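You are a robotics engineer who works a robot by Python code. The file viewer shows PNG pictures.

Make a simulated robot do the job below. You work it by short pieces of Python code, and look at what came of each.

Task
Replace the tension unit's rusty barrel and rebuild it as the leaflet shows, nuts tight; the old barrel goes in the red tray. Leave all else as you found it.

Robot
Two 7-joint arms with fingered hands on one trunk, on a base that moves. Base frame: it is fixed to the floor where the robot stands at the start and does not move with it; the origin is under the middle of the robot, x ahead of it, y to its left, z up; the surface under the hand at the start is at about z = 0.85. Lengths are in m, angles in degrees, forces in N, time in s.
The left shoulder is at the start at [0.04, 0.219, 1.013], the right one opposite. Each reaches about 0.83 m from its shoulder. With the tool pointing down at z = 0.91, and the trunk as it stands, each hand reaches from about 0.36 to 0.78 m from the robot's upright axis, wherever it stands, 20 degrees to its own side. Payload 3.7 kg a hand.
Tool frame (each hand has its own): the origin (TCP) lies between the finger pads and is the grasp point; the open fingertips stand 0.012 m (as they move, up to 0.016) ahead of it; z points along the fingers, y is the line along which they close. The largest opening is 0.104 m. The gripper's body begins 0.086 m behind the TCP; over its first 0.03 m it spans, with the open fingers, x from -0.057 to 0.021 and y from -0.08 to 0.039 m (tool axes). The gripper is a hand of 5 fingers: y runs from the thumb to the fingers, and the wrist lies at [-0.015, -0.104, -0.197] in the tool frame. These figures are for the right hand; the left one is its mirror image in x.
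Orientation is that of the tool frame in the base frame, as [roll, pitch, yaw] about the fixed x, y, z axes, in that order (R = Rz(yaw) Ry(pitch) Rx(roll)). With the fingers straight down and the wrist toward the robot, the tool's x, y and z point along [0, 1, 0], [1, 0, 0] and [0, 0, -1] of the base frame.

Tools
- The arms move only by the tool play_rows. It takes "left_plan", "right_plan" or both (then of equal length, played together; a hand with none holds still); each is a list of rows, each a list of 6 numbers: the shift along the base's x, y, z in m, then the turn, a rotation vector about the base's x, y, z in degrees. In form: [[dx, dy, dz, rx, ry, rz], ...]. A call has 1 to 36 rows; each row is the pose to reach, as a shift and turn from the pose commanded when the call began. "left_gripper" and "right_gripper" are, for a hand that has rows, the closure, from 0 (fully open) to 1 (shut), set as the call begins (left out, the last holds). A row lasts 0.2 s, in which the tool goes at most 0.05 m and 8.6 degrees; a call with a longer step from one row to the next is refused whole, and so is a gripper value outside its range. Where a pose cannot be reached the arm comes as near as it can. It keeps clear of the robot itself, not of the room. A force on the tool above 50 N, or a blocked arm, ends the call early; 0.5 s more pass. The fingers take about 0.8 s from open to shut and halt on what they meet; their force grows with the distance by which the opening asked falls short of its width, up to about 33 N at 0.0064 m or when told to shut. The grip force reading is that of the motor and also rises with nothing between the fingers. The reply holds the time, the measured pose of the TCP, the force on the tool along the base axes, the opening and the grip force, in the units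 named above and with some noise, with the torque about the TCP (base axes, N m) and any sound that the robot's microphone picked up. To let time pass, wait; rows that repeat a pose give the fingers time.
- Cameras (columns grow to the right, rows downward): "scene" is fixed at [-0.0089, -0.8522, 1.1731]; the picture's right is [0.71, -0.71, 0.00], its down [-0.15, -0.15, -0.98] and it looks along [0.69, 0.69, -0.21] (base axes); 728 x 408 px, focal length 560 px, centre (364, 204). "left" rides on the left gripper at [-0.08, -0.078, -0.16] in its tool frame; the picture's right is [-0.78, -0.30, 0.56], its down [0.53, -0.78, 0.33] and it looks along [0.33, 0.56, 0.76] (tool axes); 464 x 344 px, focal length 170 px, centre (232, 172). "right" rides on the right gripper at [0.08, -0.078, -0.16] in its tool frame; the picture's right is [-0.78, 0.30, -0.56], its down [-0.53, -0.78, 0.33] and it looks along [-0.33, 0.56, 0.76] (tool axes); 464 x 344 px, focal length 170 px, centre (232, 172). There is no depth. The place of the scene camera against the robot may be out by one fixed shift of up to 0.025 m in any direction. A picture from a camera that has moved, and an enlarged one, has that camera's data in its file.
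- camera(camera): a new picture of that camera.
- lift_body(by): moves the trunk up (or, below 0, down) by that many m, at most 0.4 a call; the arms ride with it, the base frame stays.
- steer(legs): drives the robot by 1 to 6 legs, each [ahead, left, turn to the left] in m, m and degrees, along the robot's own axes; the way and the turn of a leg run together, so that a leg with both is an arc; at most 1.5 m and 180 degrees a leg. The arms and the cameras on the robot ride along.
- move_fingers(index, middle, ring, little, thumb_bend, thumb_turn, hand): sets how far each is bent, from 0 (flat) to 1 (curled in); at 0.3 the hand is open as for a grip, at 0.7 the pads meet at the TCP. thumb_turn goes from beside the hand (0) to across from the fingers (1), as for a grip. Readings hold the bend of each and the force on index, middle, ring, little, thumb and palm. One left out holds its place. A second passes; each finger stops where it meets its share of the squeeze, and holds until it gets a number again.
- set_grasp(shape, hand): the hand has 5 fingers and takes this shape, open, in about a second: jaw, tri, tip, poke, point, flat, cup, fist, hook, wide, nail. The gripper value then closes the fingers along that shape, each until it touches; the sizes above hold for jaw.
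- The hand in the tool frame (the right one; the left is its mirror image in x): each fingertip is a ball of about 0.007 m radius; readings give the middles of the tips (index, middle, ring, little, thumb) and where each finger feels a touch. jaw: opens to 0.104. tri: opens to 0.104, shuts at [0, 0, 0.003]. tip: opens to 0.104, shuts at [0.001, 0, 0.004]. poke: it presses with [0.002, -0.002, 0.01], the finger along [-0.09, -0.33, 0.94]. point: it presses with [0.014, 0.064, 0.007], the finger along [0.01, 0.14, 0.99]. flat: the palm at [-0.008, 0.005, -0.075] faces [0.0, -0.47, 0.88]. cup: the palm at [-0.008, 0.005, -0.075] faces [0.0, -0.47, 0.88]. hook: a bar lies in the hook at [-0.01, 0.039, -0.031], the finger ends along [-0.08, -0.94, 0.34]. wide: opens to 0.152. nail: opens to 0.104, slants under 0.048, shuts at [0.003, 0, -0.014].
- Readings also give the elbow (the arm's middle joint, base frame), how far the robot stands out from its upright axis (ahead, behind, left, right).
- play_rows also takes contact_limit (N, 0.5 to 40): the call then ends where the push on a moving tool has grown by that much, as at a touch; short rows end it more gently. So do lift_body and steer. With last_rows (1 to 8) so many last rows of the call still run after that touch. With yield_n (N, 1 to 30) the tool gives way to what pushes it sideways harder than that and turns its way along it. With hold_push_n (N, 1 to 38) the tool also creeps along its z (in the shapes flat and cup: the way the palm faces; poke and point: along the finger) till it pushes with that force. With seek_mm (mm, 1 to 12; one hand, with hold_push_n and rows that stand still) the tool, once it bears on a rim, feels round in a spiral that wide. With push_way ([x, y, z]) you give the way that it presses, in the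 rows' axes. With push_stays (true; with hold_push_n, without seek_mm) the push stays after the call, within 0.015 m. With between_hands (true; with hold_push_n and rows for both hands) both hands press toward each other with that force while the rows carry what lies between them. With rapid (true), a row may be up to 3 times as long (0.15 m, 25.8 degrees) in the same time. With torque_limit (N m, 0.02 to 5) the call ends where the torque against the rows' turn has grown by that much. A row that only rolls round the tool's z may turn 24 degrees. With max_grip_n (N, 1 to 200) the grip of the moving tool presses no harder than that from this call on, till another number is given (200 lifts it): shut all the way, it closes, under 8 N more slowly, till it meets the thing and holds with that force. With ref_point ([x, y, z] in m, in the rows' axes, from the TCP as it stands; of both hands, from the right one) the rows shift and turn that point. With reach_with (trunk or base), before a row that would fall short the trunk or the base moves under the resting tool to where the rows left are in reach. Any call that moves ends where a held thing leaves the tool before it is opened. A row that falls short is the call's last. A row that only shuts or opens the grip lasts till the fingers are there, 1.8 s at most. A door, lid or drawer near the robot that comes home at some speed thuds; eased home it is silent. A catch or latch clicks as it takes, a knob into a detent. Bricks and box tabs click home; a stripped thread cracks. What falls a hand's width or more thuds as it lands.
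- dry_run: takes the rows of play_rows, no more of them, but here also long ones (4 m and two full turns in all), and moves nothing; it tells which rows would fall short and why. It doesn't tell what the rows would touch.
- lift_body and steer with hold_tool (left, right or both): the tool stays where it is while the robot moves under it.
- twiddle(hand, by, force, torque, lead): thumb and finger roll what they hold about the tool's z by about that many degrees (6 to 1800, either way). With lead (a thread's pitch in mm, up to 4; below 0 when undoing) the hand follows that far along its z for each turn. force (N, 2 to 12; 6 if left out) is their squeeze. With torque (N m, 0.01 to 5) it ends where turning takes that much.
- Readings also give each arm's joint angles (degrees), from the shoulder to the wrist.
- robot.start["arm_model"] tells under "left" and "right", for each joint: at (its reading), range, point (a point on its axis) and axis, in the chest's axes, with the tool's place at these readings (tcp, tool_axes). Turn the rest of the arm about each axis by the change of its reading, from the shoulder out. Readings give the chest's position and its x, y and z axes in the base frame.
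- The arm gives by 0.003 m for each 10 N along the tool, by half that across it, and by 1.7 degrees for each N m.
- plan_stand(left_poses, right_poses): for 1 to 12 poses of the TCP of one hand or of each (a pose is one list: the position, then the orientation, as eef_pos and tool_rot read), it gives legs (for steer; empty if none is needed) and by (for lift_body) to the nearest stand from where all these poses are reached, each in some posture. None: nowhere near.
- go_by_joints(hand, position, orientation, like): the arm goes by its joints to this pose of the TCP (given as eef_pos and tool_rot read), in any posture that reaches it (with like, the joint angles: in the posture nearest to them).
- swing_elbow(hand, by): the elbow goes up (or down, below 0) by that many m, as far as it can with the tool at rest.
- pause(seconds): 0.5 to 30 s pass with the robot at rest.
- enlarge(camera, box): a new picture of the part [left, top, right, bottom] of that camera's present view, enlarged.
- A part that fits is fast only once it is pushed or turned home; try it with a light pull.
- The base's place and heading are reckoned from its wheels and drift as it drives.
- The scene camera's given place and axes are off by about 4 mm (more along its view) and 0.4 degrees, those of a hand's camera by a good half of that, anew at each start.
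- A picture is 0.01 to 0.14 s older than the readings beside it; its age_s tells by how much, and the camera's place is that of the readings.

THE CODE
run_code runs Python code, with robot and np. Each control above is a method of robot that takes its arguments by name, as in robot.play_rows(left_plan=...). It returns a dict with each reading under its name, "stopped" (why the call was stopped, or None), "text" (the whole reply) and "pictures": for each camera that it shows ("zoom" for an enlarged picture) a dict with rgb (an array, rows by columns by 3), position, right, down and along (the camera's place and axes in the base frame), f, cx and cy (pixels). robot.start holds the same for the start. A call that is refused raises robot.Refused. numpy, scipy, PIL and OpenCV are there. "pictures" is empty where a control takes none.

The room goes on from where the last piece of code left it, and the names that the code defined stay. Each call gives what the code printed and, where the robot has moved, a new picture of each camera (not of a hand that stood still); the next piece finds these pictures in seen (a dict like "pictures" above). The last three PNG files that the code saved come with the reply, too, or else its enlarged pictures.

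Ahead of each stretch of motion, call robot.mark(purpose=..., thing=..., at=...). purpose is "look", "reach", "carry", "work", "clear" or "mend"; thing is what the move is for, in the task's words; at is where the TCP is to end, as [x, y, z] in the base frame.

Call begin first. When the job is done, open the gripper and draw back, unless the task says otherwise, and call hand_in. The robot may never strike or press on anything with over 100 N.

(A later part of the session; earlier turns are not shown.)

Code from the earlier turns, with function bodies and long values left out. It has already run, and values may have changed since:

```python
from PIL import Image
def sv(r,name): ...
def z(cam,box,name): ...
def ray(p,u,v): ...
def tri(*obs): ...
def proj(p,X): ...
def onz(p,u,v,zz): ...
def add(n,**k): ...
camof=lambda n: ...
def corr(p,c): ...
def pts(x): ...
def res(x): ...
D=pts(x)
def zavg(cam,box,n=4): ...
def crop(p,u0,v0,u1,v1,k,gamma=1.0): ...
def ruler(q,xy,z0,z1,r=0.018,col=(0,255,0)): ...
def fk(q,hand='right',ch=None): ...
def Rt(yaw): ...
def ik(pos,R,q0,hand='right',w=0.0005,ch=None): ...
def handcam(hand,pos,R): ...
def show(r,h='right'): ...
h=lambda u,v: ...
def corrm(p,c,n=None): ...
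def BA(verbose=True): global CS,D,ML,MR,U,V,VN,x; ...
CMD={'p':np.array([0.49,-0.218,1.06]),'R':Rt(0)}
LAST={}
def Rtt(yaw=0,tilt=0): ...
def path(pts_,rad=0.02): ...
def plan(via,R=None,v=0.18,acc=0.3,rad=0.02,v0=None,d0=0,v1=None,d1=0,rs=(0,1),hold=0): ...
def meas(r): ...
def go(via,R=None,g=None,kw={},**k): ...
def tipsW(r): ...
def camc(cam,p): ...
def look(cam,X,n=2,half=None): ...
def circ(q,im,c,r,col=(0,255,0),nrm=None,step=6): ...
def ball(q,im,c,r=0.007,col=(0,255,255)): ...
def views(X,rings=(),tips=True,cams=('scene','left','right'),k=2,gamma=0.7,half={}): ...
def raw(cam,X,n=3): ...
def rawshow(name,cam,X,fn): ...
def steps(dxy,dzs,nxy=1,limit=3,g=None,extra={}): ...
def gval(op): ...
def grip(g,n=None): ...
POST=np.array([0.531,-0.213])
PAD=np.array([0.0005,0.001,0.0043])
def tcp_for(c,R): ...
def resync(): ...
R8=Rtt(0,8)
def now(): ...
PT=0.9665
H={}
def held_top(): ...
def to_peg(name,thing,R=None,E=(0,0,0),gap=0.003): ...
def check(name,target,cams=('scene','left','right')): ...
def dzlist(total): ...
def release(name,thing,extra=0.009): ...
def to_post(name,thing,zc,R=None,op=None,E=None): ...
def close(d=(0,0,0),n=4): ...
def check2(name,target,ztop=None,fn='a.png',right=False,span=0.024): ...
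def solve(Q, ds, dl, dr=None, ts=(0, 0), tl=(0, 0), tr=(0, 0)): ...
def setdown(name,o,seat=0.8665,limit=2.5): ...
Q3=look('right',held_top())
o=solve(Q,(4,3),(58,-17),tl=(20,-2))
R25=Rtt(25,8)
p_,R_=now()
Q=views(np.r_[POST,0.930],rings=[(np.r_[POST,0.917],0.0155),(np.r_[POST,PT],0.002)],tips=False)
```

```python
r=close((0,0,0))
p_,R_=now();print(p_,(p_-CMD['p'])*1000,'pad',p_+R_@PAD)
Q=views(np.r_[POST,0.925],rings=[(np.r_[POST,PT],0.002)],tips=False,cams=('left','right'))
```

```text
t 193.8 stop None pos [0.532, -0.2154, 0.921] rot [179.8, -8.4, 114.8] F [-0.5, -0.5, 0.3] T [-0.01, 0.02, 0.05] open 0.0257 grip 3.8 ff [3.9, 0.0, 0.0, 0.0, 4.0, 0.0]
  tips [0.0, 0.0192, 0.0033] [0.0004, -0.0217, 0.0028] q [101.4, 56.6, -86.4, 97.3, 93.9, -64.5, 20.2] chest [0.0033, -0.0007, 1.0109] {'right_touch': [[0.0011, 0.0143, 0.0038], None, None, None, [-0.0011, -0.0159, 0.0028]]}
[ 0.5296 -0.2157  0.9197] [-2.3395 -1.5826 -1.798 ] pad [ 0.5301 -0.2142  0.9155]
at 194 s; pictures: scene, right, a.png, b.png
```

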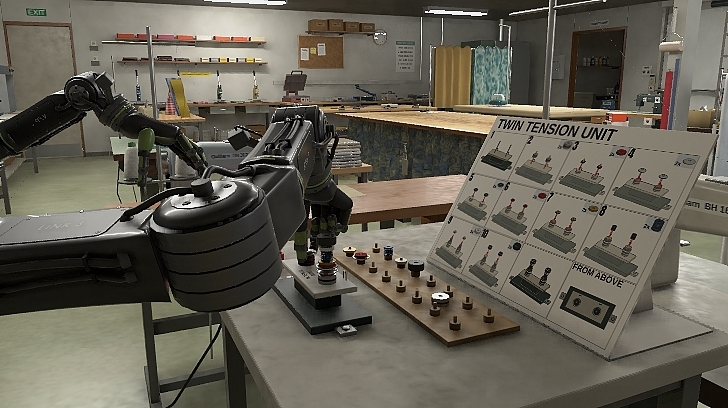

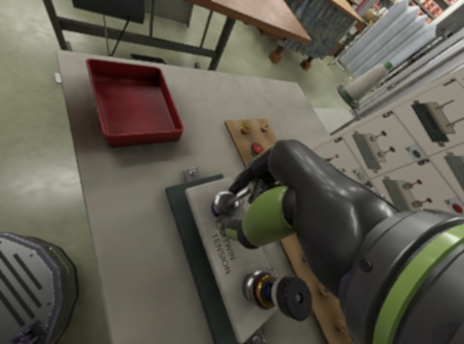

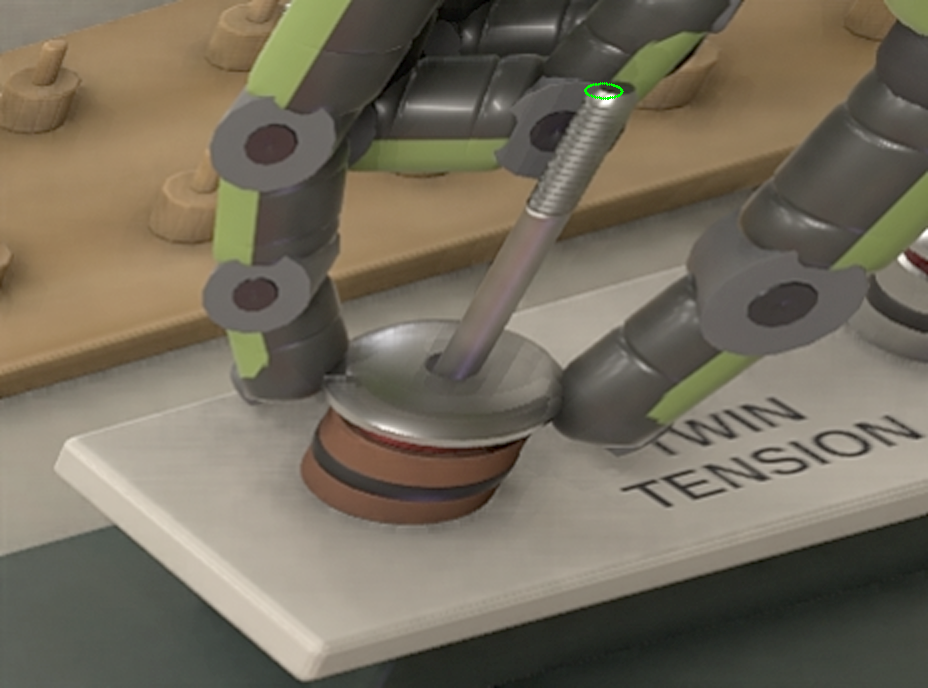

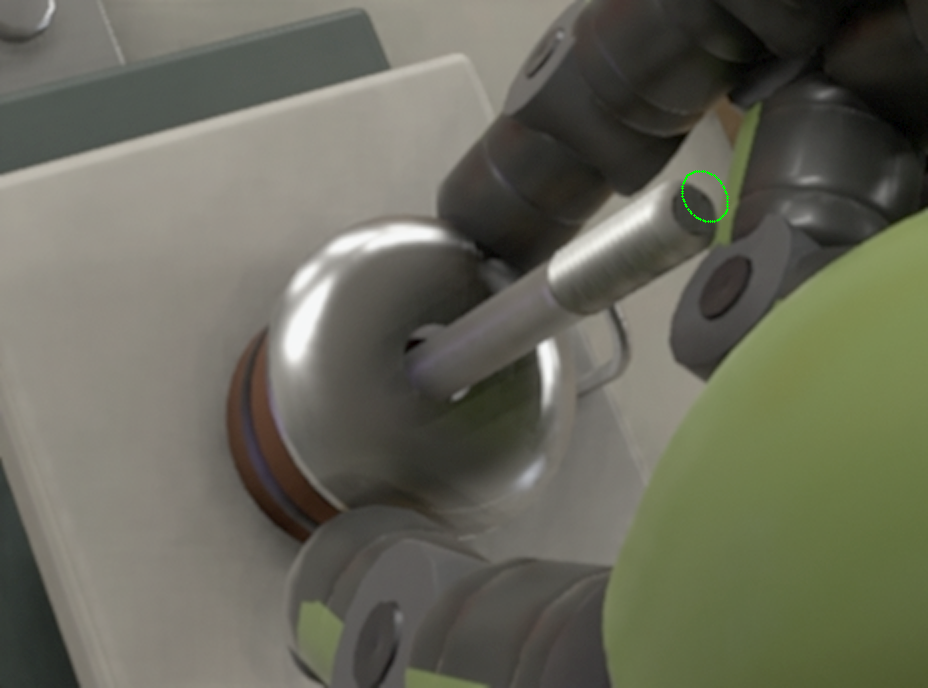

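```python
H['dxy']=np.array([-0.0005,-0.0003])
r=to_peg('disc1','lower disc',R=R8,E=(-0.8,0.0,0.6))
Q=check2('disc1',D['F2'],right=False)
Q3=look('right',held_top());Image.fromarray(crop(Q3,0,0,464,344,2,0.7)['rgb']).save('c.png')
```

```text
part top in tool [ 1.8241  1.8139 -0.0347]
t 196.9 stop None pos [0.6625, -0.2307, 0.8809] rot [-179.9, -8.1, 89.9] F [0.4, 0.2, -0.1] T [0.01, -0.01, 0.0] open 0.0251 grip 4.4 ff [3.6, 0.0, 0.0, 0.0, 3.8, 0.0]
  tips [0.0, 0.0192, 0.0033] [0.0004, -0.0217, 0.0028] q [99.0, 39.4, -93.6, 69.7, 81.9, -59.1, 36.6] chest [0.002, 0.0013, 1.0118] {'right_touch': [[0.0012, 0.0145, 0.0036], None, None, None, [-0.0013, -0.0155, 0.0037]]}
  rows 15 meas-cmd [-0.5  0.7 -0.1]
at 197 s; pictures: scene, right, a.png, b.png, c.png
```

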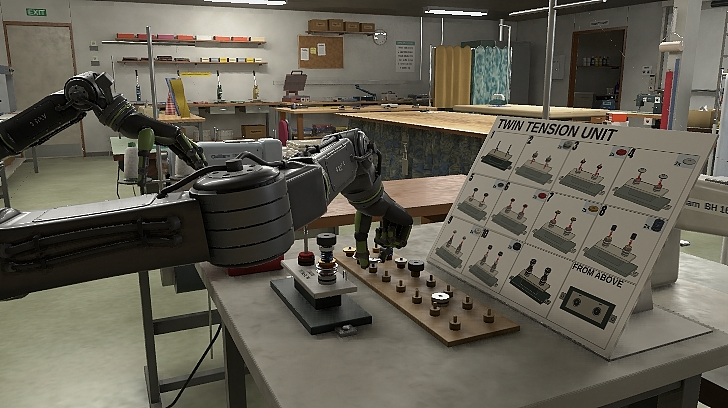

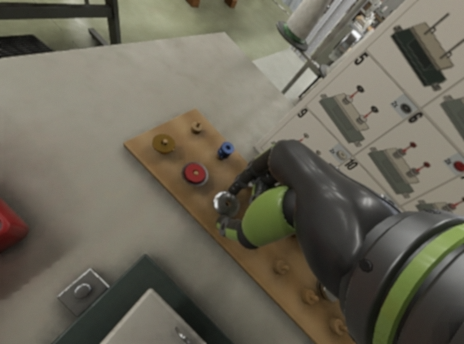

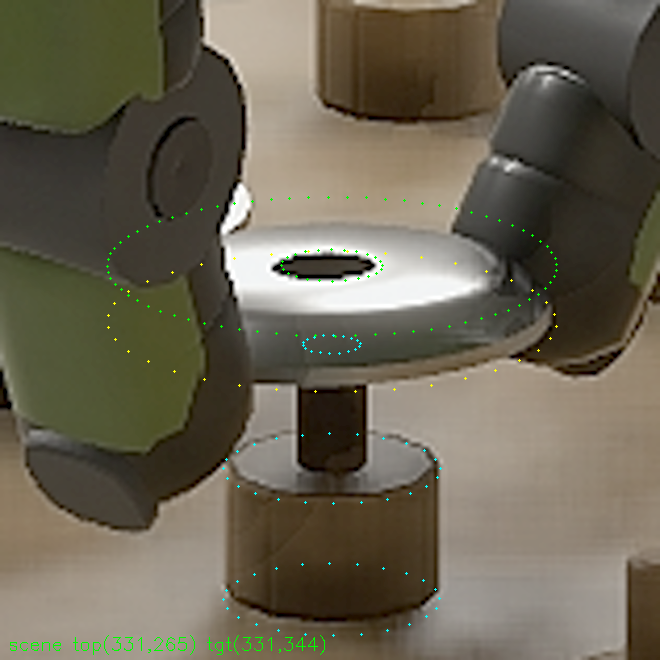

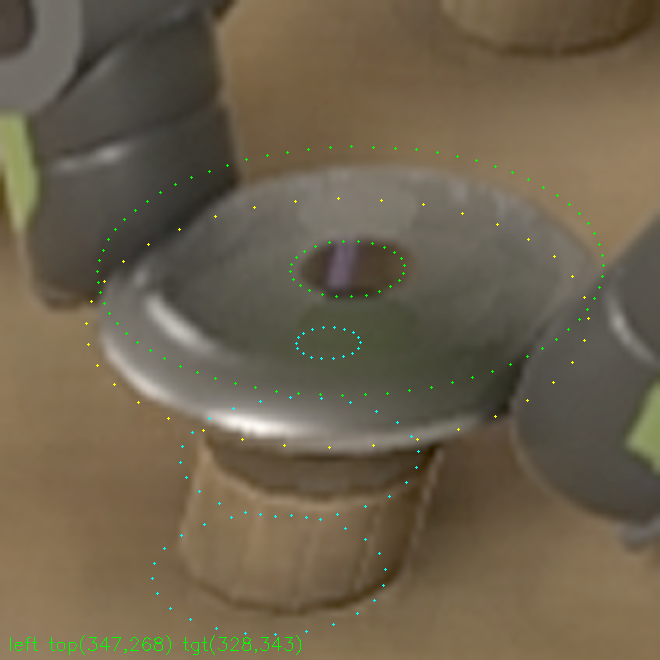

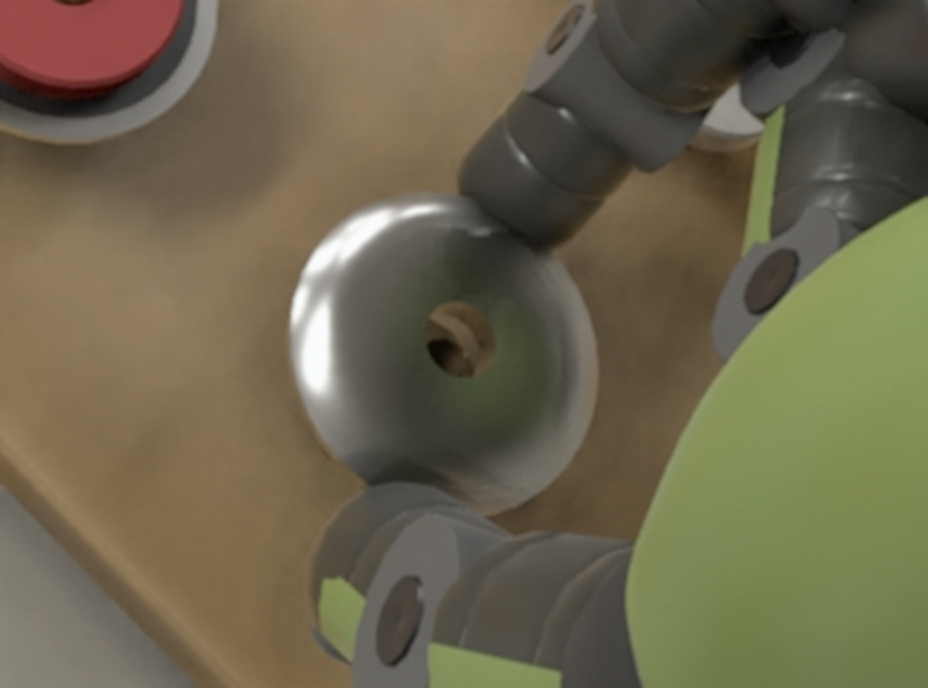

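```python
o=solve(Q,(-7,1),(8,0),tl=(16,-10))
r=setdown('disc1',o)
Q=check2('disc1',D['F2'],ztop=0.8665+0.004)
```

```text
offset mm [-0.0566  0.7338 -0.2687] resid [0.09 0.09]
t 198.5 stop None pos [0.6632, -0.2322, 0.8716] rot [-179.9, -8.1, 89.9] F [-0.6, 0.1, -0.7] T [-0.01, 0.04, 0.01] open 0.0251 grip 4.0 ff [3.6, 0.0, 0.0, 0.0, 3.8, 0.0]
  tips [0.0, 0.0192, 0.0033] [0.0004, -0.0217, 0.0028] q [98.0, 39.5, -93.7, 69.8, 81.3, -58.2, 36.7] chest [0.002, 0.0013, 1.0118] {'right_touch': [[0.0015, 0.0139, 0.0035], None, None, None, [-0.0011, -0.0158, 0.0033]]}
  moved [ 0.7 -1.5 -9.3] asked [ 0.1 -0.7 -9.9] None
at 199 s; pictures: scene, right, a.png, b.png
```

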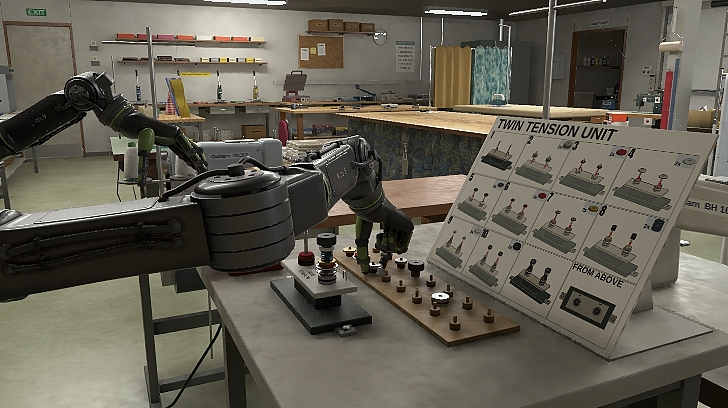

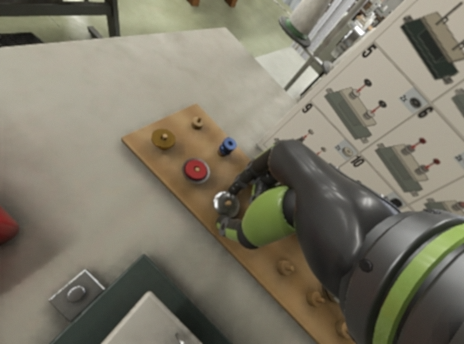

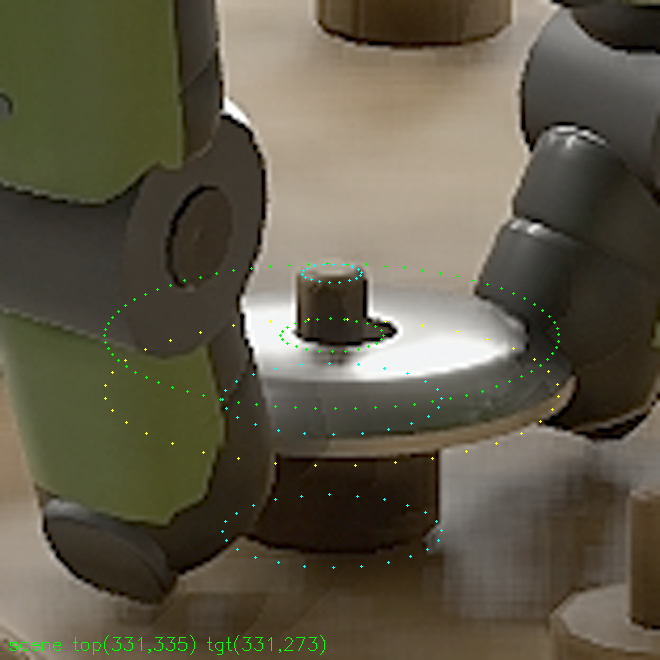

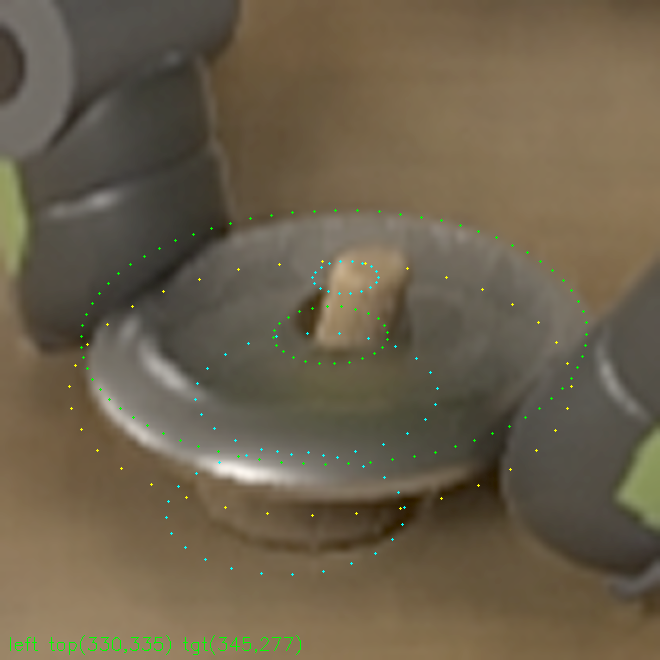

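```python
release('disc1','lower disc')
r=to_post('felt1','lower felt',0.9168,R=R25)
p_,R_=now();print(p_,(p_-CMD['p'])*1000,'pad',p_+R_@PAD)
Q=views(np.r_[POST,0.925],rings=[(np.r_[POST,0.916],0.0115),(np.r_[POST,PT],0.002)],tips=False)
```

```text
t 199.8 stop None pos [0.6632, -0.2323, 0.8718] rot [-179.9, -8.1, 89.9] F [0.4, -0.3, -0.5] T [0.0, -0.02, 0.04] open 0.0422 grip 0.0 ff [0.0, 0.0, 0.0, 0.0, 0.0, 0.0]
  tips [-0.0002, 0.0279, 0.0036] [-0.0008, -0.0292, 0.0029] q [98.0, 39.5, -93.7, 69.8, 81.3, -58.2, 36.7] chest [0.002, 0.0013, 1.0118] {}
t 202.6 stop None pos [0.531, -0.2135, 0.9199] rot [179.8, -8.0, 114.6] F [0.2, 0.6, -0.3] T [0.03, 0.02, -0.01] open 0.0378 grip 0.0 ff [0.0, 0.0, 0.0, 0.0, 0.1, 0.1]
  tips [0.0002, 0.0256, 0.0038] [0.0, -0.0262, 0.0032] q [101.8, 56.6, -86.8, 97.5, 93.5, -64.4, 20.7] chest [0.0025, -0.0005, 1.0097] {}
  rows 13 meas-cmd [-1.   0.6 -1.4]
[ 0.5309 -0.215   0.9209] [-1.1054 -0.8838 -0.3423] pad [ 0.5313 -0.2136  0.9168]
at 203 s; pictures: scene, right, a.png, b.png, c.png
```

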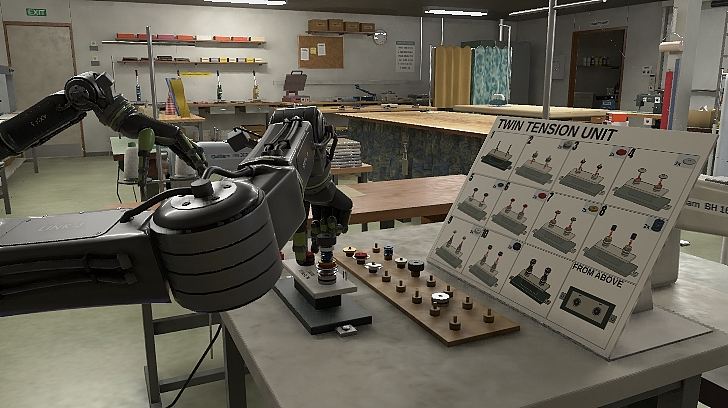

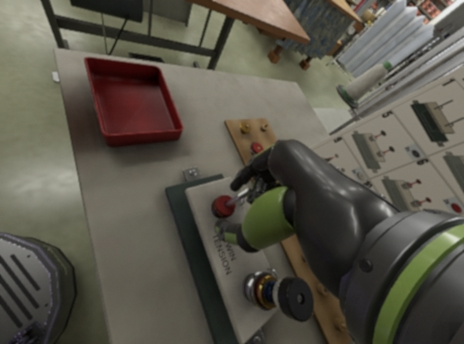

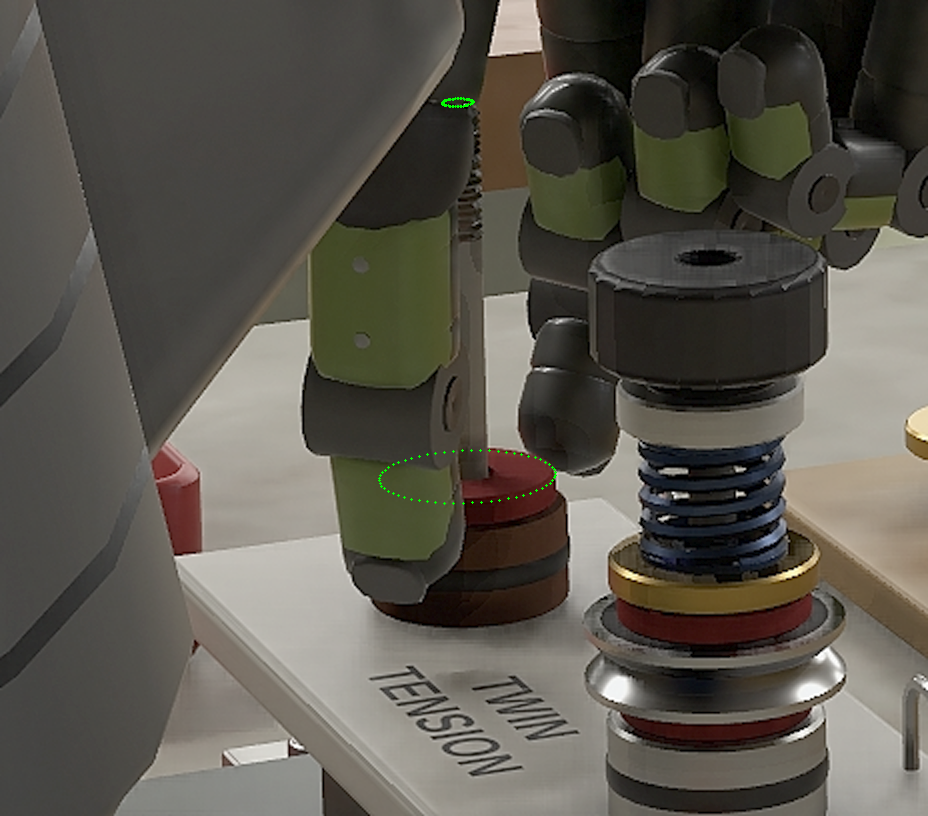

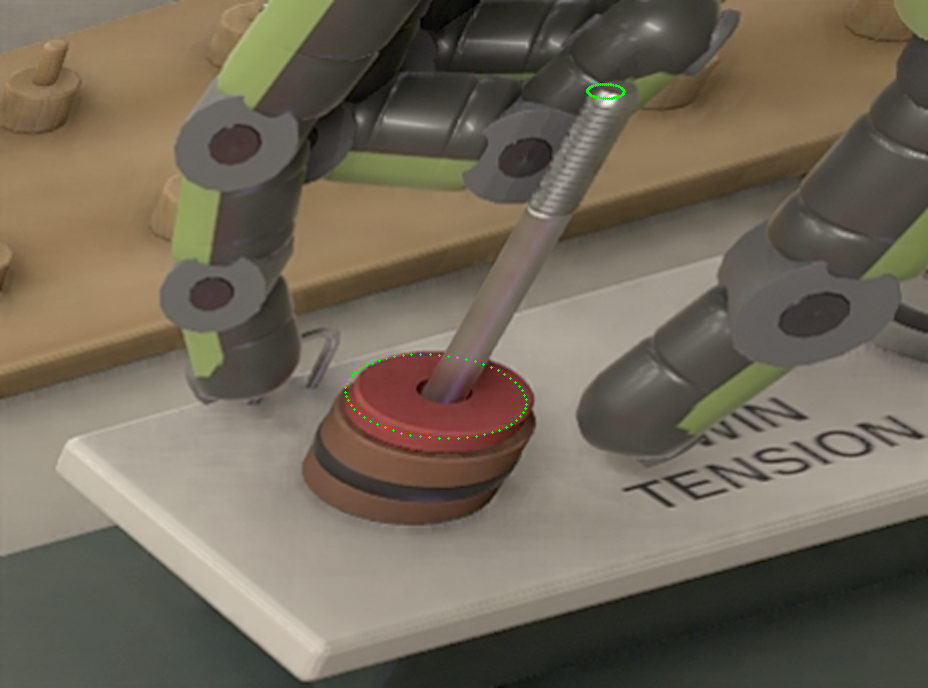

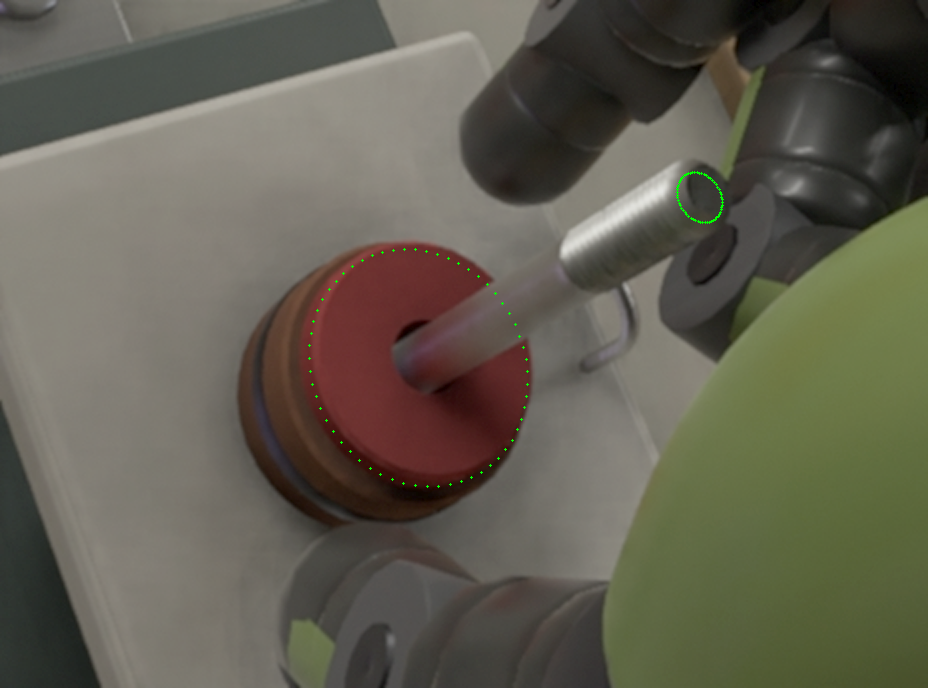

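```python
r=close((0.3,0.4,0.8))
p_,R_=now();print(p_,(p_-CMD['p'])*1000,'pad',p_+R_@PAD)
Q=views(np.r_[POST,0.925],rings=[(np.r_[POST,PT],0.002)],tips=False,cams=('left','right'))
```

```text
t 204.6 stop None pos [0.532, -0.2151, 0.9208] rot [179.9, -8.0, 114.5] F [-1.1, 0.3, 1.7] T [0.01, 0.01, 0.04] open 0.0187 grip 2.7 ff [2.2, 0.0, 0.0, 0.1, 2.9, 0.0]
  tips [0.0004, 0.0152, 0.0037] [0.0005, -0.018, 0.0032] q [102.0, 56.5, -86.7, 97.4, 93.6, -64.5, 20.7] chest [0.0022, -0.0006, 1.0097] {'right_touch': [[0.0013, 0.0106, 0.0063], None, None, None, [0.0026, -0.0125, 0.0064]]}
[ 0.5301 -0.2143  0.9204] [-2.1465 -0.573  -1.7023] pad [ 0.5306 -0.2129  0.9162]
at 205 s; pictures: scene, right, a.png, b.png
```

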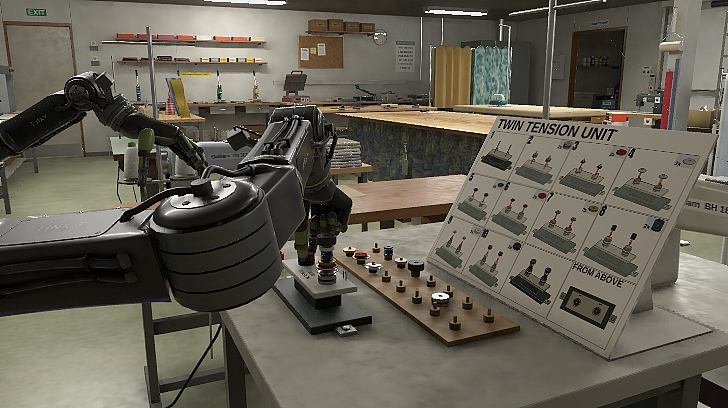

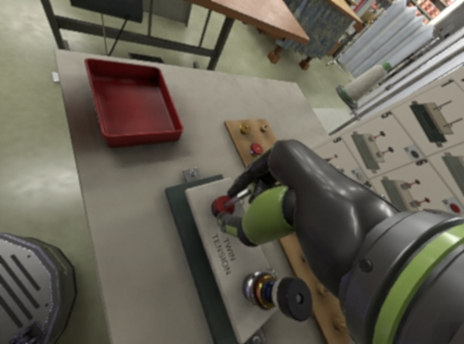

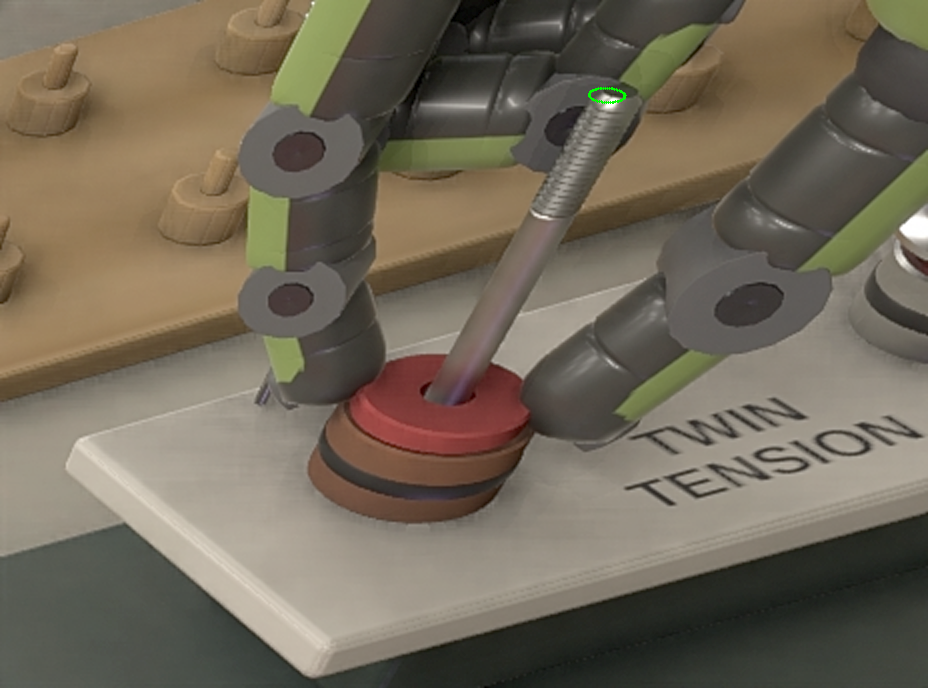

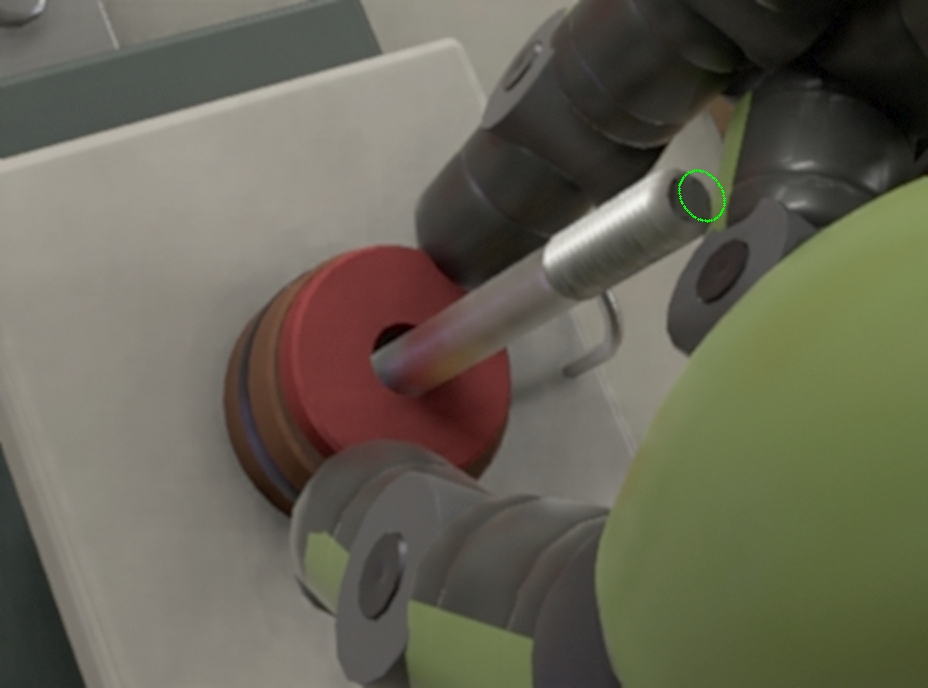

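```python
robot.mark(purpose='mend',thing='lower felt',at=(CMD['p']-[0,0,0.0018]).tolist())
r=robot.play_rows(right_plan=[[0,0,0,0,0,0],[0,0,0,0,0,0],[0,0,-0.0018,0,0,0]],right_gripper=gval(0.029));CMD['p']=CMD['p']-[0,0,0.0018];LAST['r']=r;show(r)
r=close((0,0,0))
p_,R_=now();print(p_,(p_-CMD['p'])*1000,'pad',p_+R_@PAD)
Q=views(np.r_[POST,0.925],rings=[(np.r_[POST,PT],0.002)],tips=False,cams=('left','right'))
```

```text
t 206.2 stop None pos [0.5326, -0.2145, 0.92] rot [179.7, -8.0, 114.6] F [-0.9, -0.1, 0.0] T [0.03, -0.02, 0.02] open 0.0297 grip 0.1 ff [0.1, 0.0, 0.0, 0.0, 0.0, 0.0]
  tips [-0.0001, 0.0226, 0.0036] [-0.0005, -0.0232, 0.0032] q [101.8, 56.6, -86.8, 97.5, 93.5, -64.3, 20.6] chest [0.0024, -0.0005, 1.0097] {}
t 207.5 stop None pos [0.5314, -0.2149, 0.9215] rot [179.7, -8.0, 114.6] F [-0.1, -1.2, 1.9] T [-0.04, 0.04, 0.01] open 0.0142 grip 2.6 ff [3.5, 0.0, 0.0, 0.0, 3.1, 0.1]
  tips [-0.0003, 0.0146, 0.005] [0.0, -0.016, 0.0034] q [101.8, 56.6, -86.7, 97.4, 93.6, -64.4, 20.6] chest [0.0021, -0.0006, 1.0097] {'right_touch': [[0.0014, 0.0096, 0.0056], None, None, None, [0.0017, -0.0135, 0.0059]]}
[ 0.5316 -0.2169  0.9192] [-0.6193 -3.1826 -1.1334] pad [ 0.5321 -0.2155  0.915 ]
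at 208 s; pictures: scene, right, a.png, b.png
```

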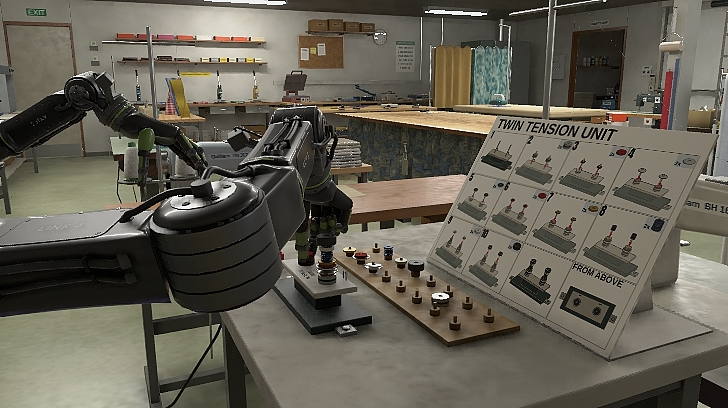

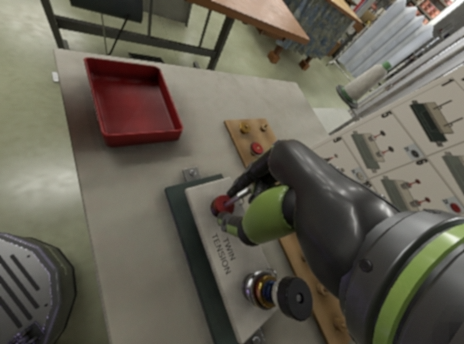

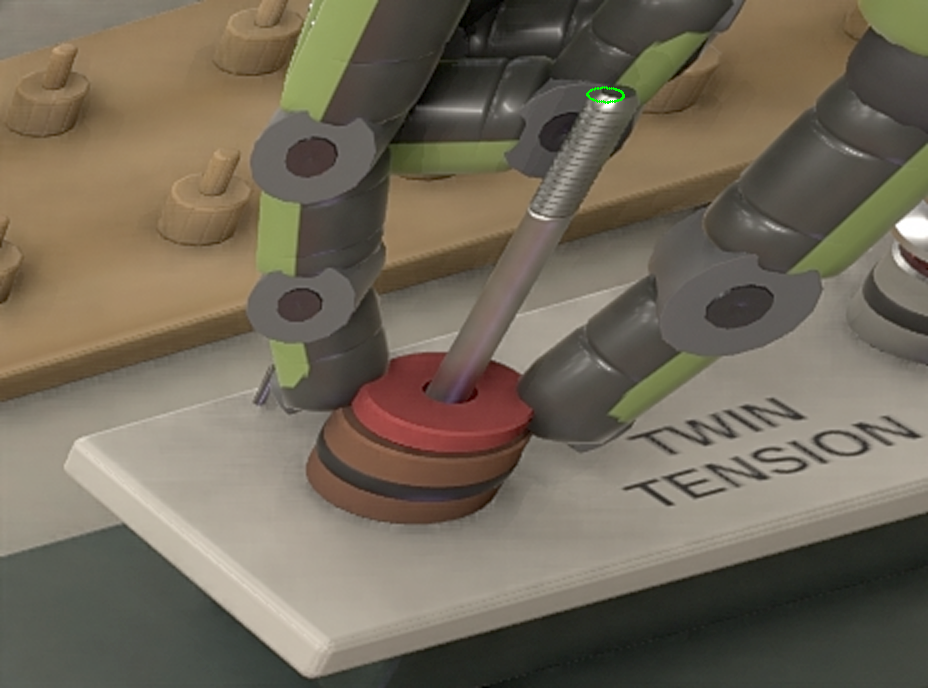

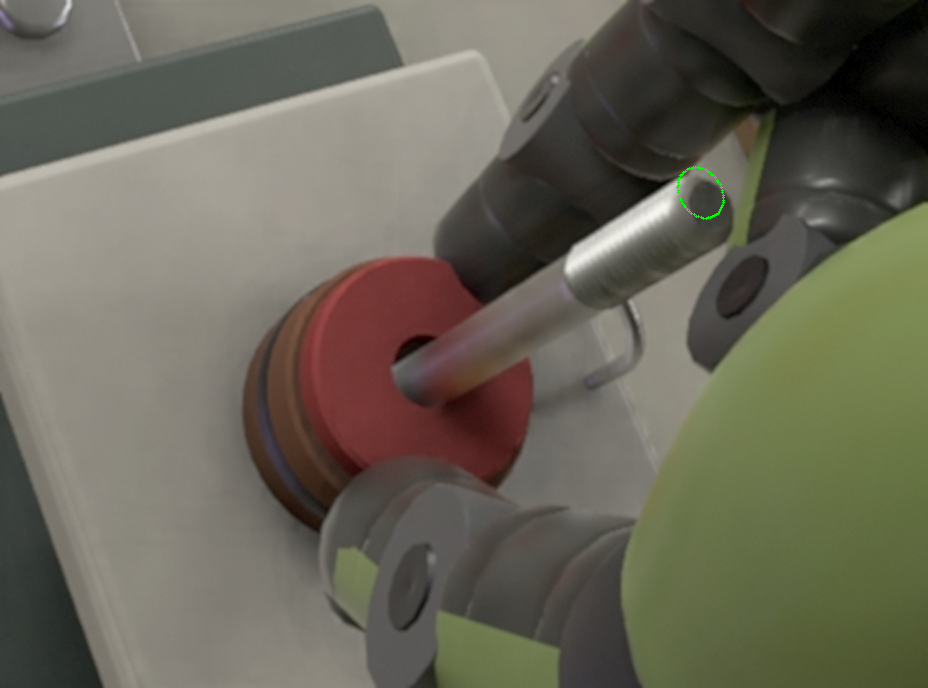

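```python
robot.mark(purpose='carry',thing='lower felt',at=[0.646,-0.277,0.873])
r=go([CMD['p']+[0,0,0.014]],v=0.04)
Q=views(np.r_[POST,0.93],rings=[(np.r_[POST,PT],0.002),(np.r_[POST,0.930],0.0115)],tips=False,cams=('left','right','scene'))
```

```text
t 209.2 stop None pos [0.5325, -0.2147, 0.9333] rot [179.8, -7.9, 114.5] F [1.1, -2.1, 0.0] T [-0.03, 0.02, -0.05] open 0.0149 grip 3.2 ff [3.1, 0.0, 0.0, 0.0, 2.7, 0.1]
  tips [0.0008, 0.0125, 0.004] [0.0, -0.016, 0.0034] q [103.0, 56.0, -85.8, 96.5, 94.4, -66.2, 20.5] chest [0.0025, -0.0008, 1.0097] {'right_touch': [[0.0023, 0.0084, 0.0047], None, None, None, [0.0016, -0.0132, 0.0058]]}
  rows 3 meas-cmd [ 0.2 -1.  -1. ]
at 209 s; pictures: scene, right, a.png, b.png, c.png
```

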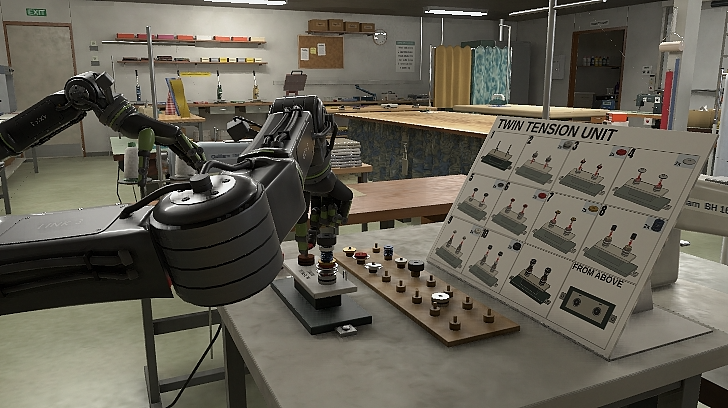

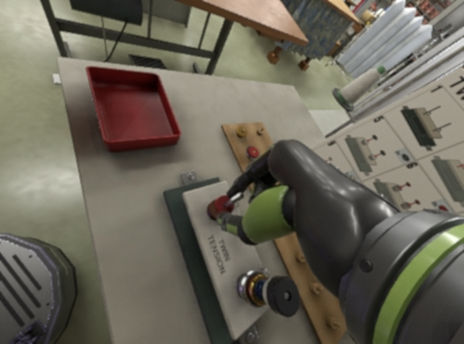

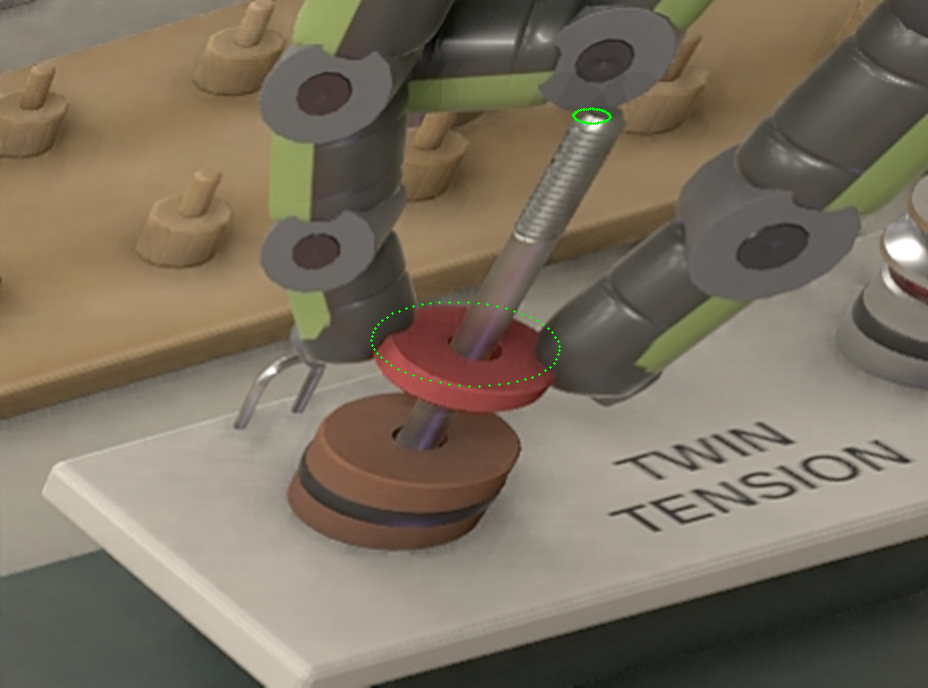

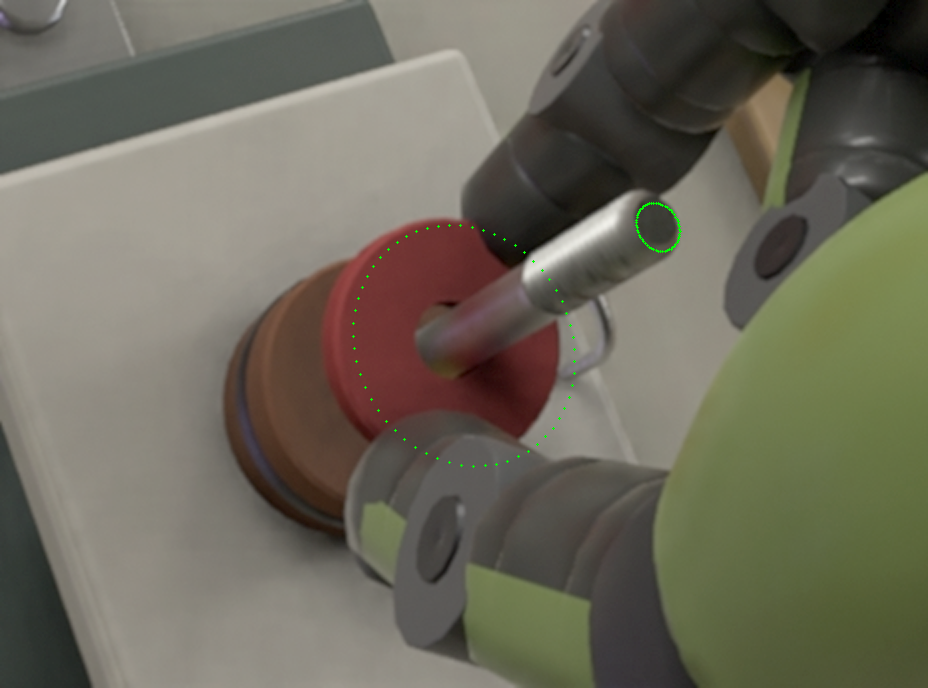

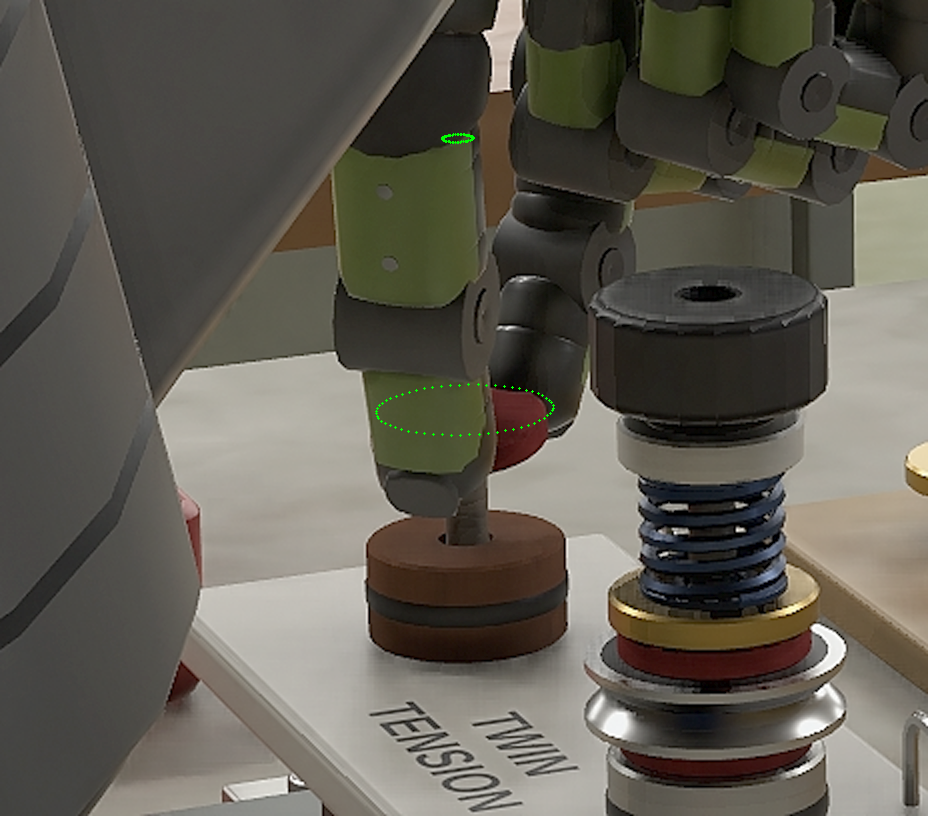

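```python
p_,R_=now();H['off']=R_.T@(np.r_[POST+[-0.0002,0.0008],0.9285]-p_);print(H['off']*1000)
pg=D['F3'];t=pg+[0,0,0.0035+0.004]-R8@H['off']-np.array((-0.8,0.3,0.3))/1000
a0=CMD['p']+[0.0004,-0.0009,0.004];zc=CMD['p'][2]+0.042+0.022
a=np.r_[a0[:2],zc];dd=t[:2]-a[:2];dd/=np.linalg.norm(dd)
via=[a0,a,np.r_[a[:2]+dd*0.05,zc],np.r_[t[:2],0.93],t]
L=path([CMD['p']]+via,[0.001,0.016,0.03,0.03])[1][-1]
r=go(via,R8,rad=[0.001,0.016,0.03,0.03],v=0.15,v0=0.04,d0=0.042,v1=0.05,d1=0.005,rs=(0.052/L,0.85),hold=1)
Q=check2('felt1',D['F3'],right=False)
Q3=look('right',held_top());Image.fromarray(crop(Q3,0,0,464,344,2,0.7)['rgb']).save('c.png')
```

```text
[1.4043 0.9664 6.245 ]
STOPPED time: 210.2
left_eef_pos: [0.5001, 0.1503, 1.0012]
left_tool_rot: [172.9, 24.0, 73.6]
left_force: [-0.5, -1.1, 0.4]
left_wrist_torque: [-0.01, -0.01, -0.03]
left_opening: 0.1035
left_finger_force: 0.0
left_shape: jaw
left_bend: [0.3, 0.3, 0.3, 0.3, 0.3, 0.97]
left_finger forces: [0.1, 0.0, 0.0, 0.0, 0.1, 0.0]
left_fingertips: [[-0.0056, 0.0583, 0.0033], [0.0111, 0.0585, 0.0039], [0.0284, 0.0592, -0.0002], [0.043, 0.0572, -0.0184], [-0.0001, -0.059, 0.0016]]
left_joint angles: [91.8, 55.9, -63.2, 107.7, -92.0, 68.9, -132.8]
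left_elbow: [0.2345, 0.4724, 1.0288]
right_eef_pos: [0.533, -0.2149, 0.9455]
right_tool_rot: [179.8, -8.0, 114.6]
right_force: [-0.2, -0.2, 0.5]
right_wrist_torque: [0.0, 0.02, -0.05]
right_opening: 0.0147
right_finger_force: 3.4
right_shape: tip
right_bend: [0.7, 0.97, 0.99, 1.0, 0.64, 1.0]
right_finger forces: [0.0, 0.0, 0.0, 0.0, 0.0, 0.0]
right_fingertips: [[0.001, 0.0097, 0.0035], [-0.0078, -0.0044, -0.0533], [-0.0247, -0.0064, -0.0614], [-0.0366, -0.0064, -0.067], [0.0001, -0.012, 0.0019]]
right_joint angles: [103.8, 55.8, -85.7, 96.0, 95.1, -67.1, 20.2]
right_elbow: [0.2314, -0.4713, 1.0637]
right joints allow a turn about the tool's z of: [150.0, -100.0]
trunk travel left (down, up): [-0.251, 0.22]
robot x, y, heading: [-0.0008, 0.0012, -0.2]
stands out: [0.587, 0.418, 0.547, 0.538]
chest position: [0.0018, 0.0005, 1.0135]
chest axes: [[1.0, 0.0, -0.0017], [0.0, 1.0, 0.0002], [0.0017, -0.0002, 1.0]]
stopped in row 4 (right hand): the held thing left the tool; the commanded pose is now the measured one
t 210.2 stop stopped in row 4 (right hand): the held thing left the tool; the commanded pose is now the measured one pos [0.533, -0.2149, 0.9455] rot [179.8, -8.0, 114.6] F [-0.2, -0.2, 0.5] T [0.0, 0.02, -0.05] open 0.0147 grip 3.4 ff [0.0, 0.0, 0.0, 0.0, 0.0, 0.0]
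  tips [0.001, 0.0097, 0.0035] [0.0001, -0.012, 0.0019] q [103.8, 55.8, -85.7, 96.0, 95.1, -67.1, 20.2] chest [0.0018, 0.0005, 1.0135] {}
  rows 16 meas-cmd [0. 0. 0.]
at 211 s; pictures: scene, right, a.png, b.png, c.png
```

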